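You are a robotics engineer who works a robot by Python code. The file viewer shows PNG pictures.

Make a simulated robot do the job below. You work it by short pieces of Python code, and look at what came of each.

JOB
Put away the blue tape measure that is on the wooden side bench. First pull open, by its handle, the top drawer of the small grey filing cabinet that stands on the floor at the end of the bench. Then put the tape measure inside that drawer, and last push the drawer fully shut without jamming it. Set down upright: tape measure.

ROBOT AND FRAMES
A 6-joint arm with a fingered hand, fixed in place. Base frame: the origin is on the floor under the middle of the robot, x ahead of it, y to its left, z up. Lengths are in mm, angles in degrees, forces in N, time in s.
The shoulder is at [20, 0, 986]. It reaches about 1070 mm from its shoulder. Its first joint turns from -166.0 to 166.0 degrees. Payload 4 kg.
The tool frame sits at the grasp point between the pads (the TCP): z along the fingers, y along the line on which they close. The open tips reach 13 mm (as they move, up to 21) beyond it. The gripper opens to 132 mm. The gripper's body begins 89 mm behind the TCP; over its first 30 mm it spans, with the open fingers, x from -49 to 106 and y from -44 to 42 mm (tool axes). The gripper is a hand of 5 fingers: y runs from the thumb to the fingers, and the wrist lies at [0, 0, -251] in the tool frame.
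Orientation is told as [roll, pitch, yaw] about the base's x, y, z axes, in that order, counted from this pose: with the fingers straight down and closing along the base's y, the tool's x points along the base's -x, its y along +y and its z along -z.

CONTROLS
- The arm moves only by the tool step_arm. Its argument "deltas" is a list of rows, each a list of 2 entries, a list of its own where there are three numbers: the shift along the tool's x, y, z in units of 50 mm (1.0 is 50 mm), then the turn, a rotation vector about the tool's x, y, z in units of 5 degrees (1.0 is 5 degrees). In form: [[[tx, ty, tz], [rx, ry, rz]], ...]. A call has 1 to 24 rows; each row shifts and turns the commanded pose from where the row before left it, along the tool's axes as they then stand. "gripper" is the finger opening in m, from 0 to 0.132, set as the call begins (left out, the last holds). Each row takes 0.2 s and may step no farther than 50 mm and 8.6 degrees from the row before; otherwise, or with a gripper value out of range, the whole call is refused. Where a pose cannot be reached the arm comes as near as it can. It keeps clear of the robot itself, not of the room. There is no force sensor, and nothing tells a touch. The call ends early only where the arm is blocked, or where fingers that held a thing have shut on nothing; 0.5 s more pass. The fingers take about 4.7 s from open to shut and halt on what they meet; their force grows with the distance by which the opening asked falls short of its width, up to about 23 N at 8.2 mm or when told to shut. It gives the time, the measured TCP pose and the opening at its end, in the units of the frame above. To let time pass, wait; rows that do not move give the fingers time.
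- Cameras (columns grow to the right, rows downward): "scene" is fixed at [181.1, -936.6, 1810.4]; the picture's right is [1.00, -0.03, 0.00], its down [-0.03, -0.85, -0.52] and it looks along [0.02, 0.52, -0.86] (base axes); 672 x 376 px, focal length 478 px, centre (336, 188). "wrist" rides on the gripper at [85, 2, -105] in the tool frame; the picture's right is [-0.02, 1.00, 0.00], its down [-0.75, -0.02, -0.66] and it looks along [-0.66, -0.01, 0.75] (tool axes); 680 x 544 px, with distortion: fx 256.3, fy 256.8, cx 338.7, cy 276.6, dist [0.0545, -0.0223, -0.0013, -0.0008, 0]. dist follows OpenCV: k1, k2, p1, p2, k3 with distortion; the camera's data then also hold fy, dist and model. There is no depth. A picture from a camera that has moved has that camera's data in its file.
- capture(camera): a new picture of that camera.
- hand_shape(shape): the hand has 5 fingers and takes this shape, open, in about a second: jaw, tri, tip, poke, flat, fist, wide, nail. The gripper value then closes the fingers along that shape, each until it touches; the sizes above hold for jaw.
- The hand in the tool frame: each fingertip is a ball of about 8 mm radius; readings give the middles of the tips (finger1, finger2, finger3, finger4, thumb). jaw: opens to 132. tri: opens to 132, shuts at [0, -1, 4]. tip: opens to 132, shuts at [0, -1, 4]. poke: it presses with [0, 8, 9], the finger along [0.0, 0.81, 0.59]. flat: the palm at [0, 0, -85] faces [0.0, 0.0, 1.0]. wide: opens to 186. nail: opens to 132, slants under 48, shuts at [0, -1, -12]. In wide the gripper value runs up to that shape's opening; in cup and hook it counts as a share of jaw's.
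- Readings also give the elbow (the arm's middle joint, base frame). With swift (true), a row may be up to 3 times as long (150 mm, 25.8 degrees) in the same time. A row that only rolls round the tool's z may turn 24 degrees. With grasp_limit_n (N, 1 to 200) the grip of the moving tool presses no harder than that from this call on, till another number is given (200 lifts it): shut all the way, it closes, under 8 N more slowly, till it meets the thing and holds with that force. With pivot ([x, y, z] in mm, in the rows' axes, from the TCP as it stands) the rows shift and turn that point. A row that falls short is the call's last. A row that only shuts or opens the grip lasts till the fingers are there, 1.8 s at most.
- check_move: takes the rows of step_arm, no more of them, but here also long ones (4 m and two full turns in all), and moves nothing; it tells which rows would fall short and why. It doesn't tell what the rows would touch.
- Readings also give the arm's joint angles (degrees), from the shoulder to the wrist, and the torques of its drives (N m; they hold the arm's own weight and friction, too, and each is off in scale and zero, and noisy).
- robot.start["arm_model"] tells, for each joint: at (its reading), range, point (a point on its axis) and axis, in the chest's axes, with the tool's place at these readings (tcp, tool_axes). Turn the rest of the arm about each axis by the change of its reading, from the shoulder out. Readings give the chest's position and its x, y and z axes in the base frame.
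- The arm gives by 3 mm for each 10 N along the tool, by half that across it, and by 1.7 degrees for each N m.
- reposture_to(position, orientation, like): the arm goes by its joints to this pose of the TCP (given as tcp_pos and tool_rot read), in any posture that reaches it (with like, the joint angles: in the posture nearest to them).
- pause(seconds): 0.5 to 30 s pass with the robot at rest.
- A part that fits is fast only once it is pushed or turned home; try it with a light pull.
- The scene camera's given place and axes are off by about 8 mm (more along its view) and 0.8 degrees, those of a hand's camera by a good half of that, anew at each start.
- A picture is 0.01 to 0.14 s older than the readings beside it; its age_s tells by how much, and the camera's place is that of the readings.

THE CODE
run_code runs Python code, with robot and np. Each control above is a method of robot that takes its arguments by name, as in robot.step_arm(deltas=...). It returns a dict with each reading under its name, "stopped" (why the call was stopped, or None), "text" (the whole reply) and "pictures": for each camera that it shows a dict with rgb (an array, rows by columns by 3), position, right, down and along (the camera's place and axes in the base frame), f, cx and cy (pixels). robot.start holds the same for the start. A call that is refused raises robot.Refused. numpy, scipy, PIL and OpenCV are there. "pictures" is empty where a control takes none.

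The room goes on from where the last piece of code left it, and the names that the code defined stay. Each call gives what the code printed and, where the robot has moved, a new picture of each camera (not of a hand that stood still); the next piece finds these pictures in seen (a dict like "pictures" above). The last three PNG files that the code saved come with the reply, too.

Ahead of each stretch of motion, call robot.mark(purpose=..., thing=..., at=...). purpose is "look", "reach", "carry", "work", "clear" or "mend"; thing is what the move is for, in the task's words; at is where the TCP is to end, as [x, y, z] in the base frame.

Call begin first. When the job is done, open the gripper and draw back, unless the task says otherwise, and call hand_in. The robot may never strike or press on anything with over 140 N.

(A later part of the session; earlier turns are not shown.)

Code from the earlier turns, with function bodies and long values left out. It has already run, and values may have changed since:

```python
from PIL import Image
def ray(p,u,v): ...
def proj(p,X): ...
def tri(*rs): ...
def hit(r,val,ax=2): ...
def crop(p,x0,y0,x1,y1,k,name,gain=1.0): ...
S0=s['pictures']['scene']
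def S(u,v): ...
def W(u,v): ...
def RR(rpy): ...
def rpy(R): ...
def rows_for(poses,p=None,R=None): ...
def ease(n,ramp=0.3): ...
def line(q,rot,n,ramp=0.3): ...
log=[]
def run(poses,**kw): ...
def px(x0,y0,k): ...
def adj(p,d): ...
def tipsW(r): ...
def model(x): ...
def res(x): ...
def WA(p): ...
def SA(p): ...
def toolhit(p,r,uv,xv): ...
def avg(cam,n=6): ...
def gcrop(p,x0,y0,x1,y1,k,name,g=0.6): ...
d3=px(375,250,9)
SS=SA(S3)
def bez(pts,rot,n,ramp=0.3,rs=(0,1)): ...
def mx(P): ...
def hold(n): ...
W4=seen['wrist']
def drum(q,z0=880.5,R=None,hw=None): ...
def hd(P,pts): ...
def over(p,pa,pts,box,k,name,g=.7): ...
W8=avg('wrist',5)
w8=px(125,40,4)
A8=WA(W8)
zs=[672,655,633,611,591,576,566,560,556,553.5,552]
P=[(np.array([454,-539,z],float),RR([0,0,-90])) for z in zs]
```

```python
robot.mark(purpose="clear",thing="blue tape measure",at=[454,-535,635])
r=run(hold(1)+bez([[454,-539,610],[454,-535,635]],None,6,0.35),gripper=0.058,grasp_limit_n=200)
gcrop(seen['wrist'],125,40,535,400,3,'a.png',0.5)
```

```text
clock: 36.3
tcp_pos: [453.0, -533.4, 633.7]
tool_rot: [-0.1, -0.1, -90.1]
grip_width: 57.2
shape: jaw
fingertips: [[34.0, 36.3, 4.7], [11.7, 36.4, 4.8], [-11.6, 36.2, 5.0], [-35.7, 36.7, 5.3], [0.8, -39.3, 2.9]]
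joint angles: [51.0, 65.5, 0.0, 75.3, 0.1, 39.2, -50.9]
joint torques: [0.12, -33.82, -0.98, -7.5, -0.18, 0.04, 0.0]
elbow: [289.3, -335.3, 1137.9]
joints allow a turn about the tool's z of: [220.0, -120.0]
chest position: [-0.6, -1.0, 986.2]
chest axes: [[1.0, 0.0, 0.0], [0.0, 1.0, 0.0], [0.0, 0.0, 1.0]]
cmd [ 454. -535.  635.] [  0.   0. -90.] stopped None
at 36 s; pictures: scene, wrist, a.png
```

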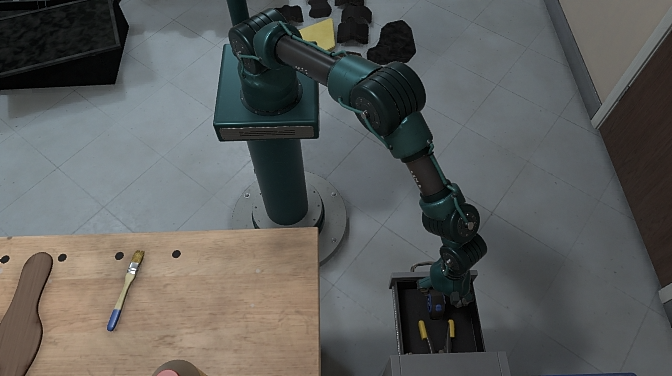

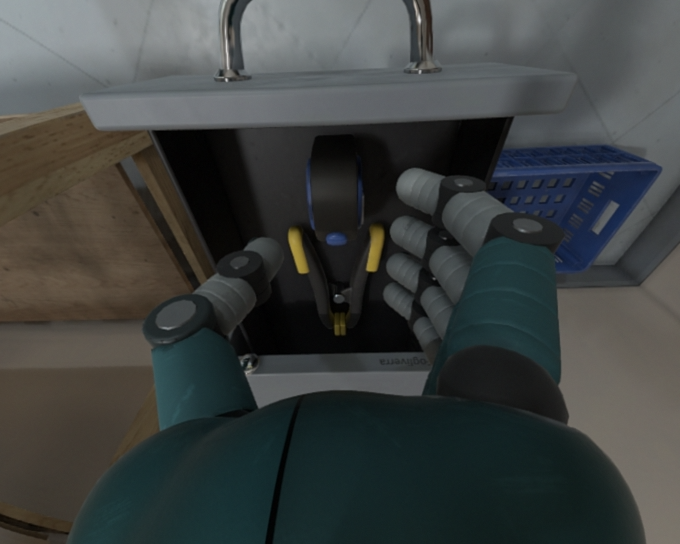

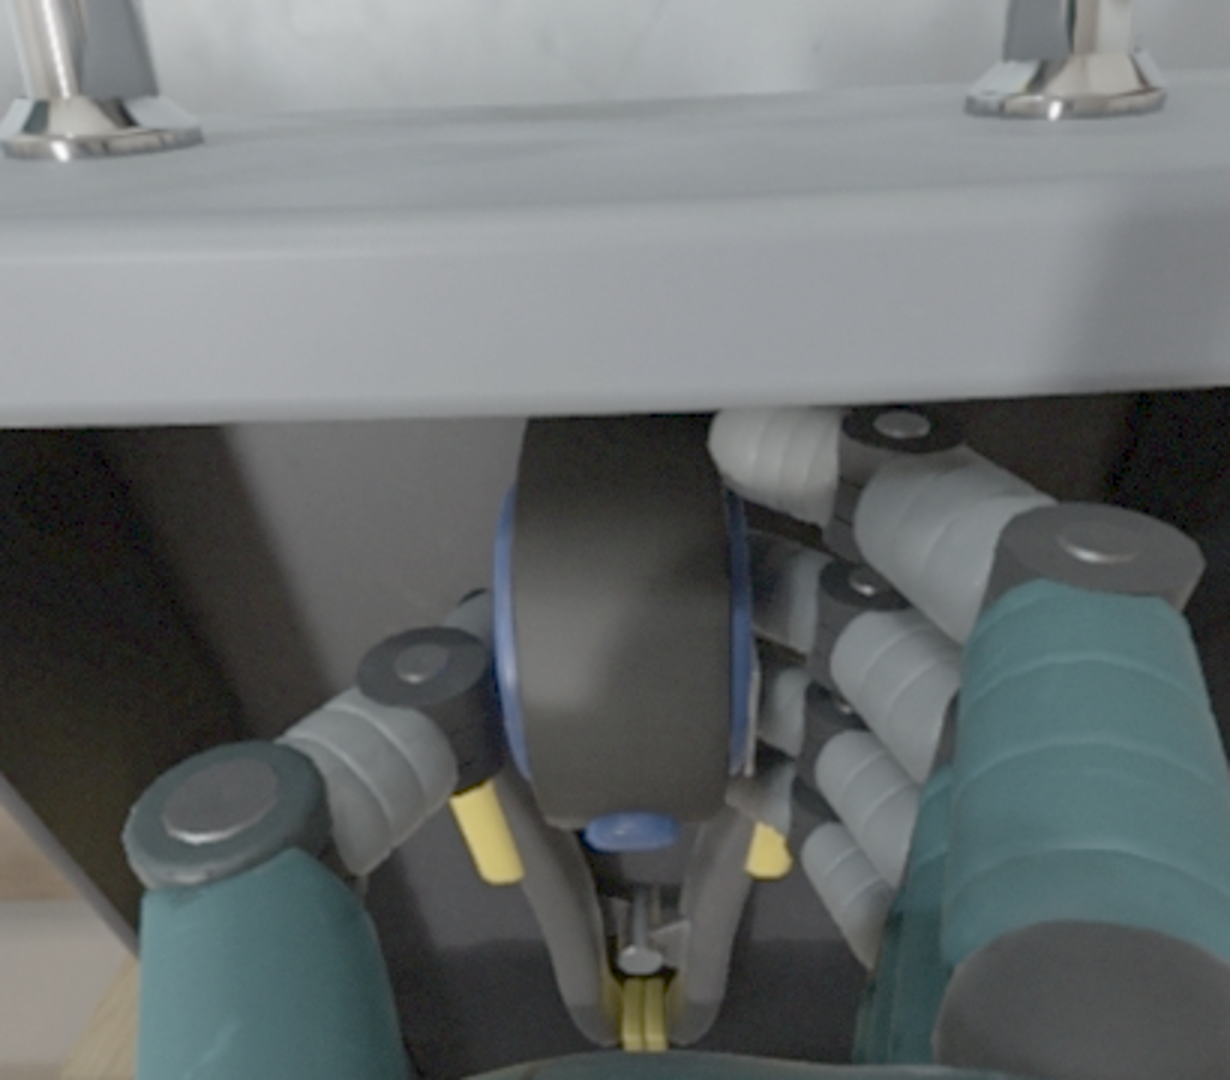

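```python
W9=seen['wrist'];S9=seen['scene'];r9=log[-1];A9=WA(W9)
gcrop(S9,385,255,505,376,9,'a.png',0.5)
print('rail bottom',hit(ray(A9,335,354),-684.7,1),'feet',hit(ray(A9,232,78),551.6),hit(ray(A9,423,70),551.6))
for n,uv,xv in [('f1',(528,226),45),('f2',(463,182),44)]:print(n,toolhit(W9,r9,uv,xv))
P=bez([[454,-480,690],[450,-330,690],[450,-325,560],[450,-352,511]],[11,0,-180],15,0.3,rs=(0.0,0.8))
print(mx(P))
# clearance of finger spheres to drawer front, handle, tape
hp=np.array([[x,y,z] for x in (-35,-12,12,35) for y,z in [(37,5),(48,-16),(52,-32),(55,-48)]]+[[0,-39,3],[0,-44,-18],[0,-56,-47]],float)
def boxd(Q,lo,hi): return np.linalg.norm(np.maximum(0,np.maximum(np.array(lo)-Q,Q-np.array(hi))),axis=1).min()-11
for p,R in P:
    Q=p+hp@R.T;print(p,rpy(R),round(boxd(Q,[334,-484,502],[566,-467,598])),round(boxd(Q,[390,-467,546],[512,-420,557])),round(boxd(Q,[434,-580,515],[474,-500,584])))
print(robot.check_move(deltas=rows_for(P+[(np.array([450,-590,511.]),RR([11,0,-180]))]))['text'])
```

```text
rail bottom [ 448.47 -684.7   602.39] feet [ 395.69 -467.24  551.6 ] [ 507.97 -466.72  551.6 ]
f1 [ 45.    51.35 -56.14]
f2 [ 44.    47.09 -25.02]
(np.float64(29.59781007051688), np.float64(10.720225637337368))
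[ 454.   -532.62  637.28] [  0.11  -0.11 -91.18] 26 71 40
[ 453.96 -524.97  643.53] [  0.47  -0.44 -94.72] 31 75 46
[ 453.82 -510.92  652.1 ] [   1.11   -0.92 -100.63] 38 81 54
[ 453.52 -489.49  660.54] [   2.08   -1.49 -108.91] 47 88 63
[ 453.   -460.35  665.67] [   3.43   -2.   -119.58] 53 92 69
[ 452.4  -430.79  664.3 ] [   4.86   -2.25 -130.25] 54 91 71
[ 451.77 -402.42  655.96] [   6.3    -2.24 -140.93] 49 86 75
[ 451.17 -377.33  640.35] [   7.72   -1.96 -151.61] 48 73 82
[ 450.68 -357.87  618.13] [   9.06   -1.42 -162.27] 56 54 92
[ 450.32 -345.66  591.21] [  10.28   -0.64 -172.91] 64 38 100
[ 450.1  -341.09  561.99] [ 11.   0. 180.] 70 31 104
[ 450.02 -342.7   539.02] [ 11.   0. 180.] 68 23 101
[ 450.   -346.73  523.06] [ 11.   0. 180.] 64 18 97
[ 450.   -350.48  513.93] [ 11.   0. 180.] 61 14 94
[ 450. -352.  511.] [ 11.   0. 180.] 59 12 92
every row is in reach
fingertips at the last pose, as now bent (base frame): [[484.0, -626.0, 513.0], [461.0, -625.0, 513.0], [437.0, -625.0, 513.0], [414.0, -626.0, 513.0], [449.0, -551.0, 501.0]]
at 36 s; pictures: scene, wrist, a.png
```

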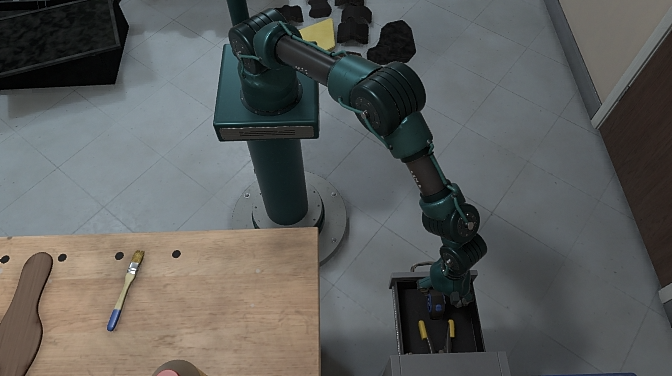

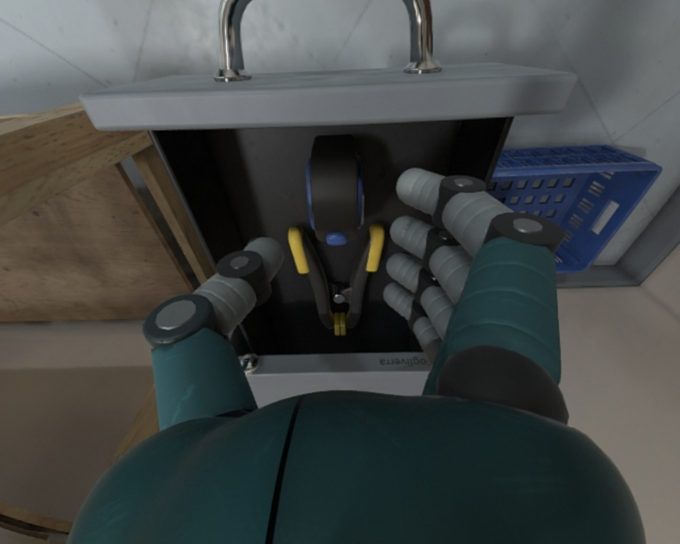

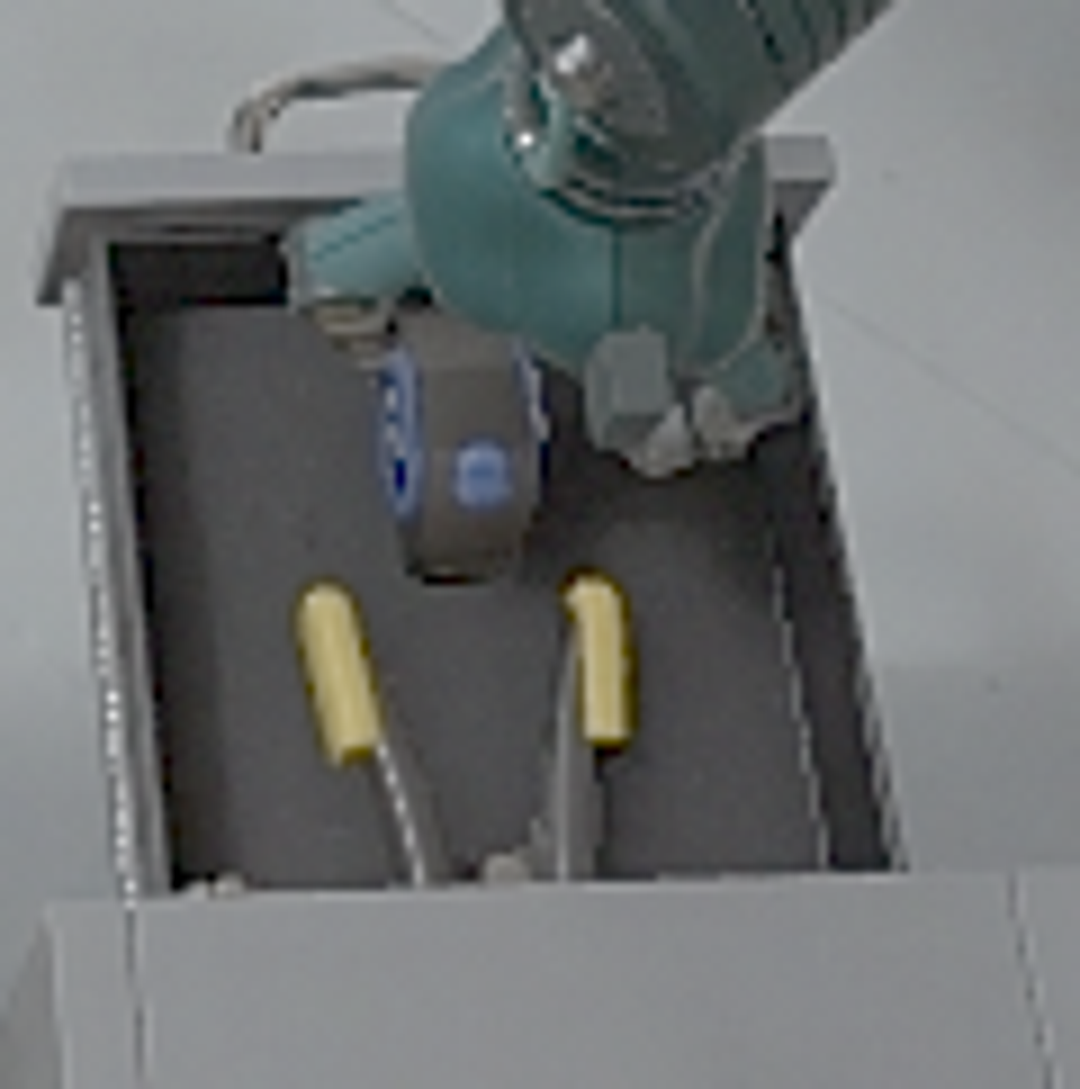

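```python
P=bez([[454,-480,680],[451,-332,680],[451,-328,560],[451,-352,511]],[11,0,-180],17,0.3,rs=(0.0,0.92))
print(mx(P))
robot.mark(purpose="reach",thing="top drawer handle",at=[451,-352,511])
r=run(P)
```

```text
(np.float64(25.391246763850813), np.float64(8.267394601294004))
clock: 40.1
tcp_pos: [449.9, -352.2, 511.1]
tool_rot: [11.0, 0.1, -179.8]
grip_width: 57.3
shape: jaw
fingertips: [[34.0, 36.3, 4.7], [11.7, 36.4, 4.8], [-11.6, 36.2, 5.0], [-35.7, 36.7, 5.3], [0.8, -39.3, 2.9]]
joint angles: [33.8, 69.6, 0.0, 103.0, 9.1, 1.1, 55.4]
joint torques: [-0.47, -29.91, -1.07, -2.96, 0.3, -0.13, -0.01]
elbow: [386.0, -245.0, 1105.5]
joints allow a turn about the tool's z of: [110.0, -220.0]
chest position: [-0.6, -1.0, 986.2]
chest axes: [[1.0, 0.0, 0.0], [0.0, 1.0, 0.0], [0.0, 0.0, 1.0]]
cmd [ 451. -352.  511.] [ 11.   0. 180.] stopped None
at 40 s; pictures: scene, wrist
```

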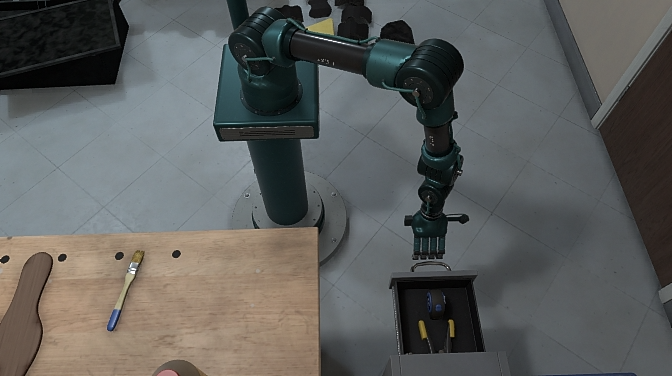

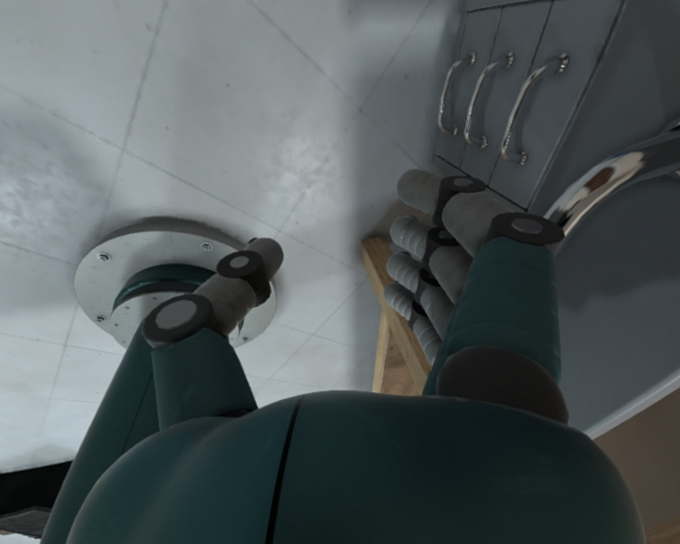

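```python
robot.mark(purpose="work",thing="top drawer",at=[451,-585,511])
r=run(line([451,-584,511],None,22,0.35))
```

```text
clock: 44.7
tcp_pos: [451.4, -582.7, 511.1]
tool_rot: [11.0, 0.0, -179.8]
grip_width: 57.8
shape: jaw
fingertips: [[34.0, 36.3, 4.7], [11.9, 37.6, 4.5], [-12.1, 37.1, 5.1], [-35.7, 36.7, 5.3], [0.8, -39.3, 2.9]]
joint angles: [50.3, 79.1, 0.0, 67.0, 7.7, 25.1, 35.8]
joint torques: [0.4, -34.45, -0.96, -6.66, 0.08, -0.27, 0.01]
elbow: [312.0, -349.7, 1032.0]
joints allow a turn about the tool's z of: [130.0, -200.0]
chest position: [-0.6, -1.0, 986.2]
chest axes: [[1.0, 0.0, 0.0], [0.0, 1.0, 0.0], [0.0, 0.0, 1.0]]
cmd [ 451. -584.  511.] [ 11.   0. 180.] stopped None
at 45 s; pictures: scene, wrist
```

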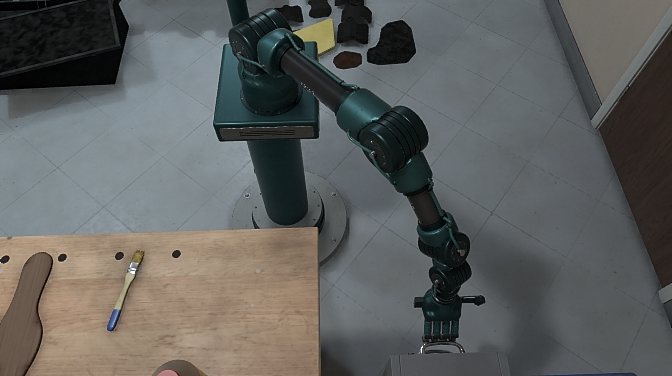

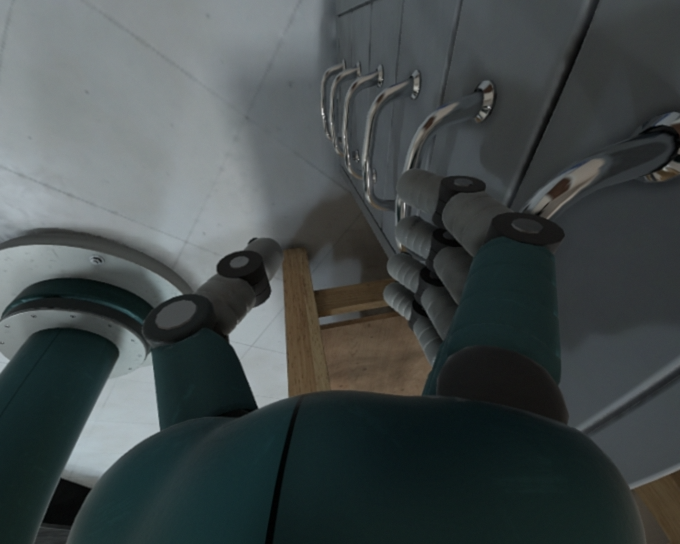

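```python
S10=avg('scene',4);W10=avg('wrist',2)
def cmp(a,b,name):
    im=np.vstack([a['rgb'][332:362,385:515],b['rgb'][332:362,385:515]]).astype(float)
    Image.fromarray((255*(im/255)**.7).astype(np.uint8)).resize((1560,720),Image.BICUBIC).save(name)
cmp(S0,S10,'a.png')
for p in (S0,S10):print(p['rgb'][338:357,436:447].mean((1,2)).round(0), p['rgb'][348:357,475:495].mean((1,2)).round(0))
print(hit(ray(WA(W10),485,101),454.1),hit(ray(WA(W10),668,148),551.6))
```

```text
[107. 109. 100.  70.  62.  42.  35. 119. 109. 107. 109.  96.  67.  44.
  28.  87.  82.  81.  80.] [ 99.  99.  99. 101.  80.  79.  80.  80.  80.]
[ 17.  32.  40.  12.  61.  37.  32. 118. 107. 105. 108.  99.  52.  46.
  27.  82.  83.  80.  80.] [81. 81. 81. 80. 79. 75. 76. 76. 76.]
[ 504.92 -691.33  454.1 ] [ 504.29 -694.44  551.6 ]
at 45 s; pictures: a.png
```

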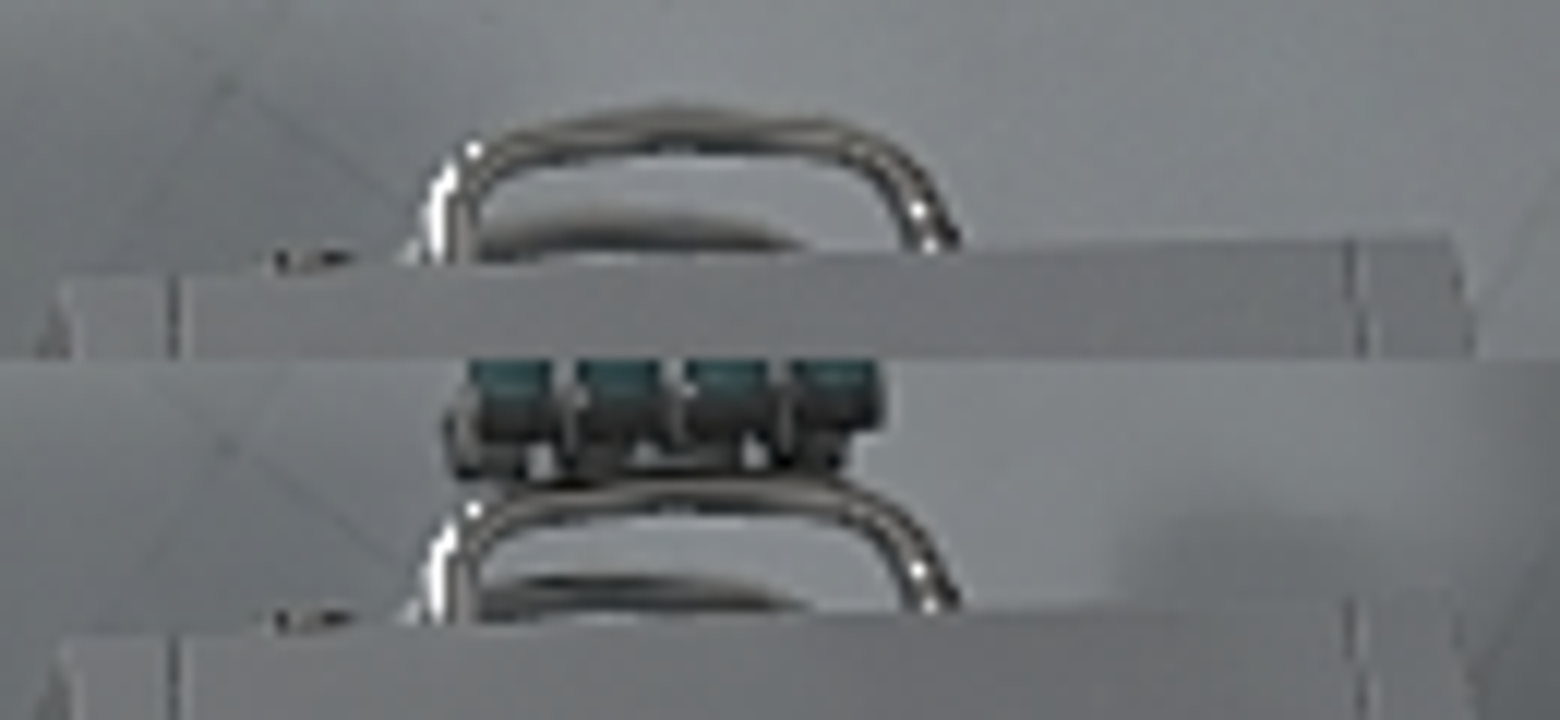

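```python
robot.mark(purpose="clear",thing="top drawer",at=[451,-440,660])
r=run(bez([[451,-490,520],[451,-440,660]],None,13,0.25),gripper=0.132)
```

```text
clock: 47.7
tcp_pos: [449.0, -439.2, 659.5]
tool_rot: [11.1, 0.1, -179.8]
grip_width: 131.9
shape: jaw
fingertips: [[34.8, 73.8, 6.4], [11.3, 74.5, 5.8], [-11.8, 74.7, 6.2], [-35.0, 74.4, 6.3], [0.5, -75.9, 3.1]]
joint angles: [41.1, 54.9, 0.0, 100.5, 8.6, 17.0, 45.8]
joint torques: [-0.09, -29.33, -1.06, -5.19, 0.25, -0.15, 0.05]
elbow: [319.8, -260.5, 1212.8]
joints allow a turn about the tool's z of: [120.0, -210.0]
chest position: [-0.6, -1.0, 986.2]
chest axes: [[1.0, 0.0, 0.0], [0.0, 1.0, 0.0], [0.0, 0.0, 1.0]]
cmd [ 451. -440.  660.] [ 11.   0. 180.] stopped None
at 48 s; pictures: scene, wrist
```

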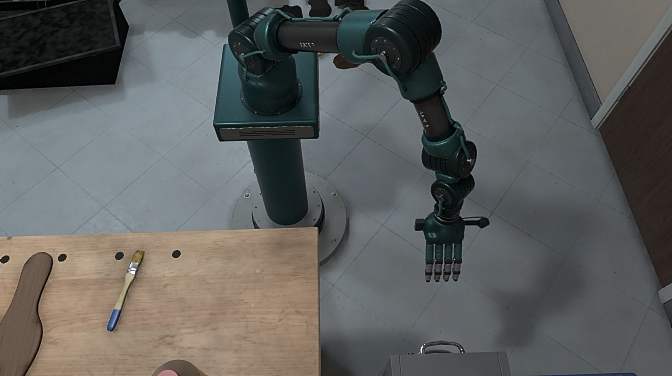

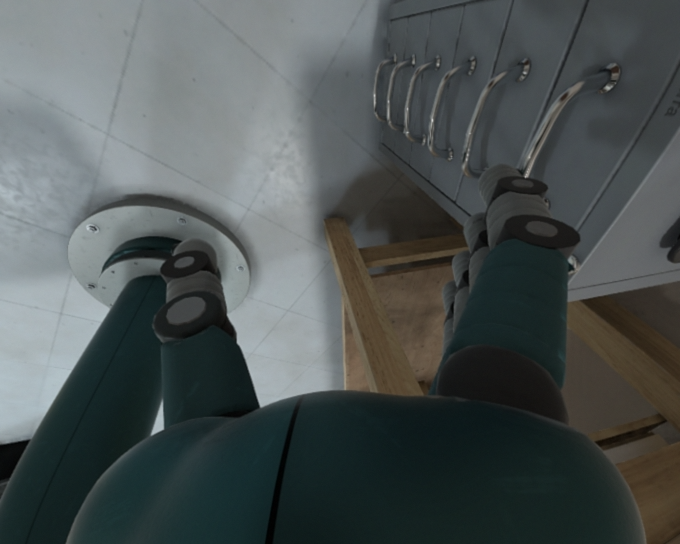

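```python
S11=avg('scene',4);cmp(S0,S11,'a.png')
for p in (S0,S11):print(p['rgb'][338:357,436:447].mean((1,2)).round(0))
```

```text
[107. 109. 100.  70.  62.  42.  35. 119. 109. 107. 109.  96.  67.  44.
  28.  87.  82.  81.  80.]
[107. 109. 101.  60.  64.  41.  35. 119. 108. 107. 109.  96.  67.  44.
  28.  87.  82.  80.  80.]
at 48 s; pictures: a.png
```

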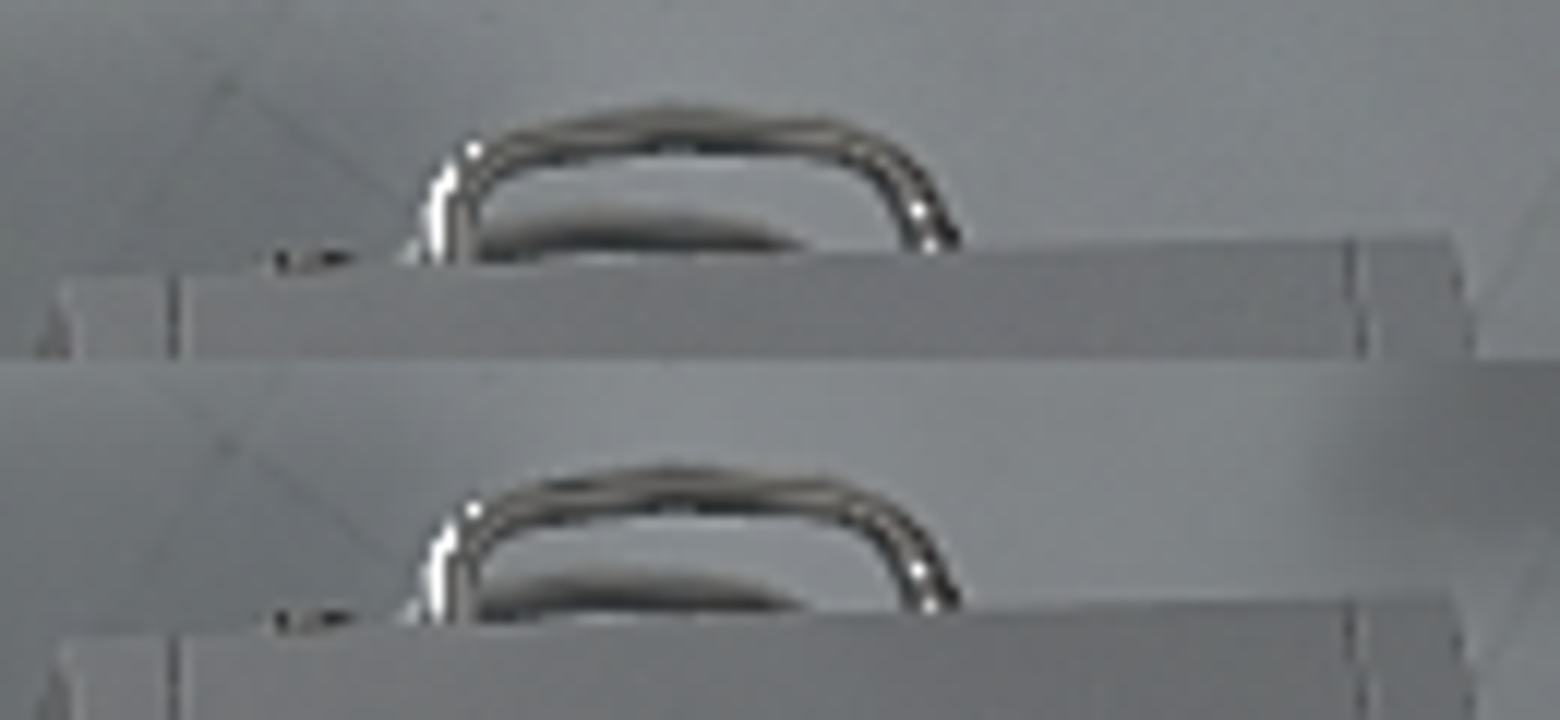

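Request:
hand_in()

```text
Handed in.
```

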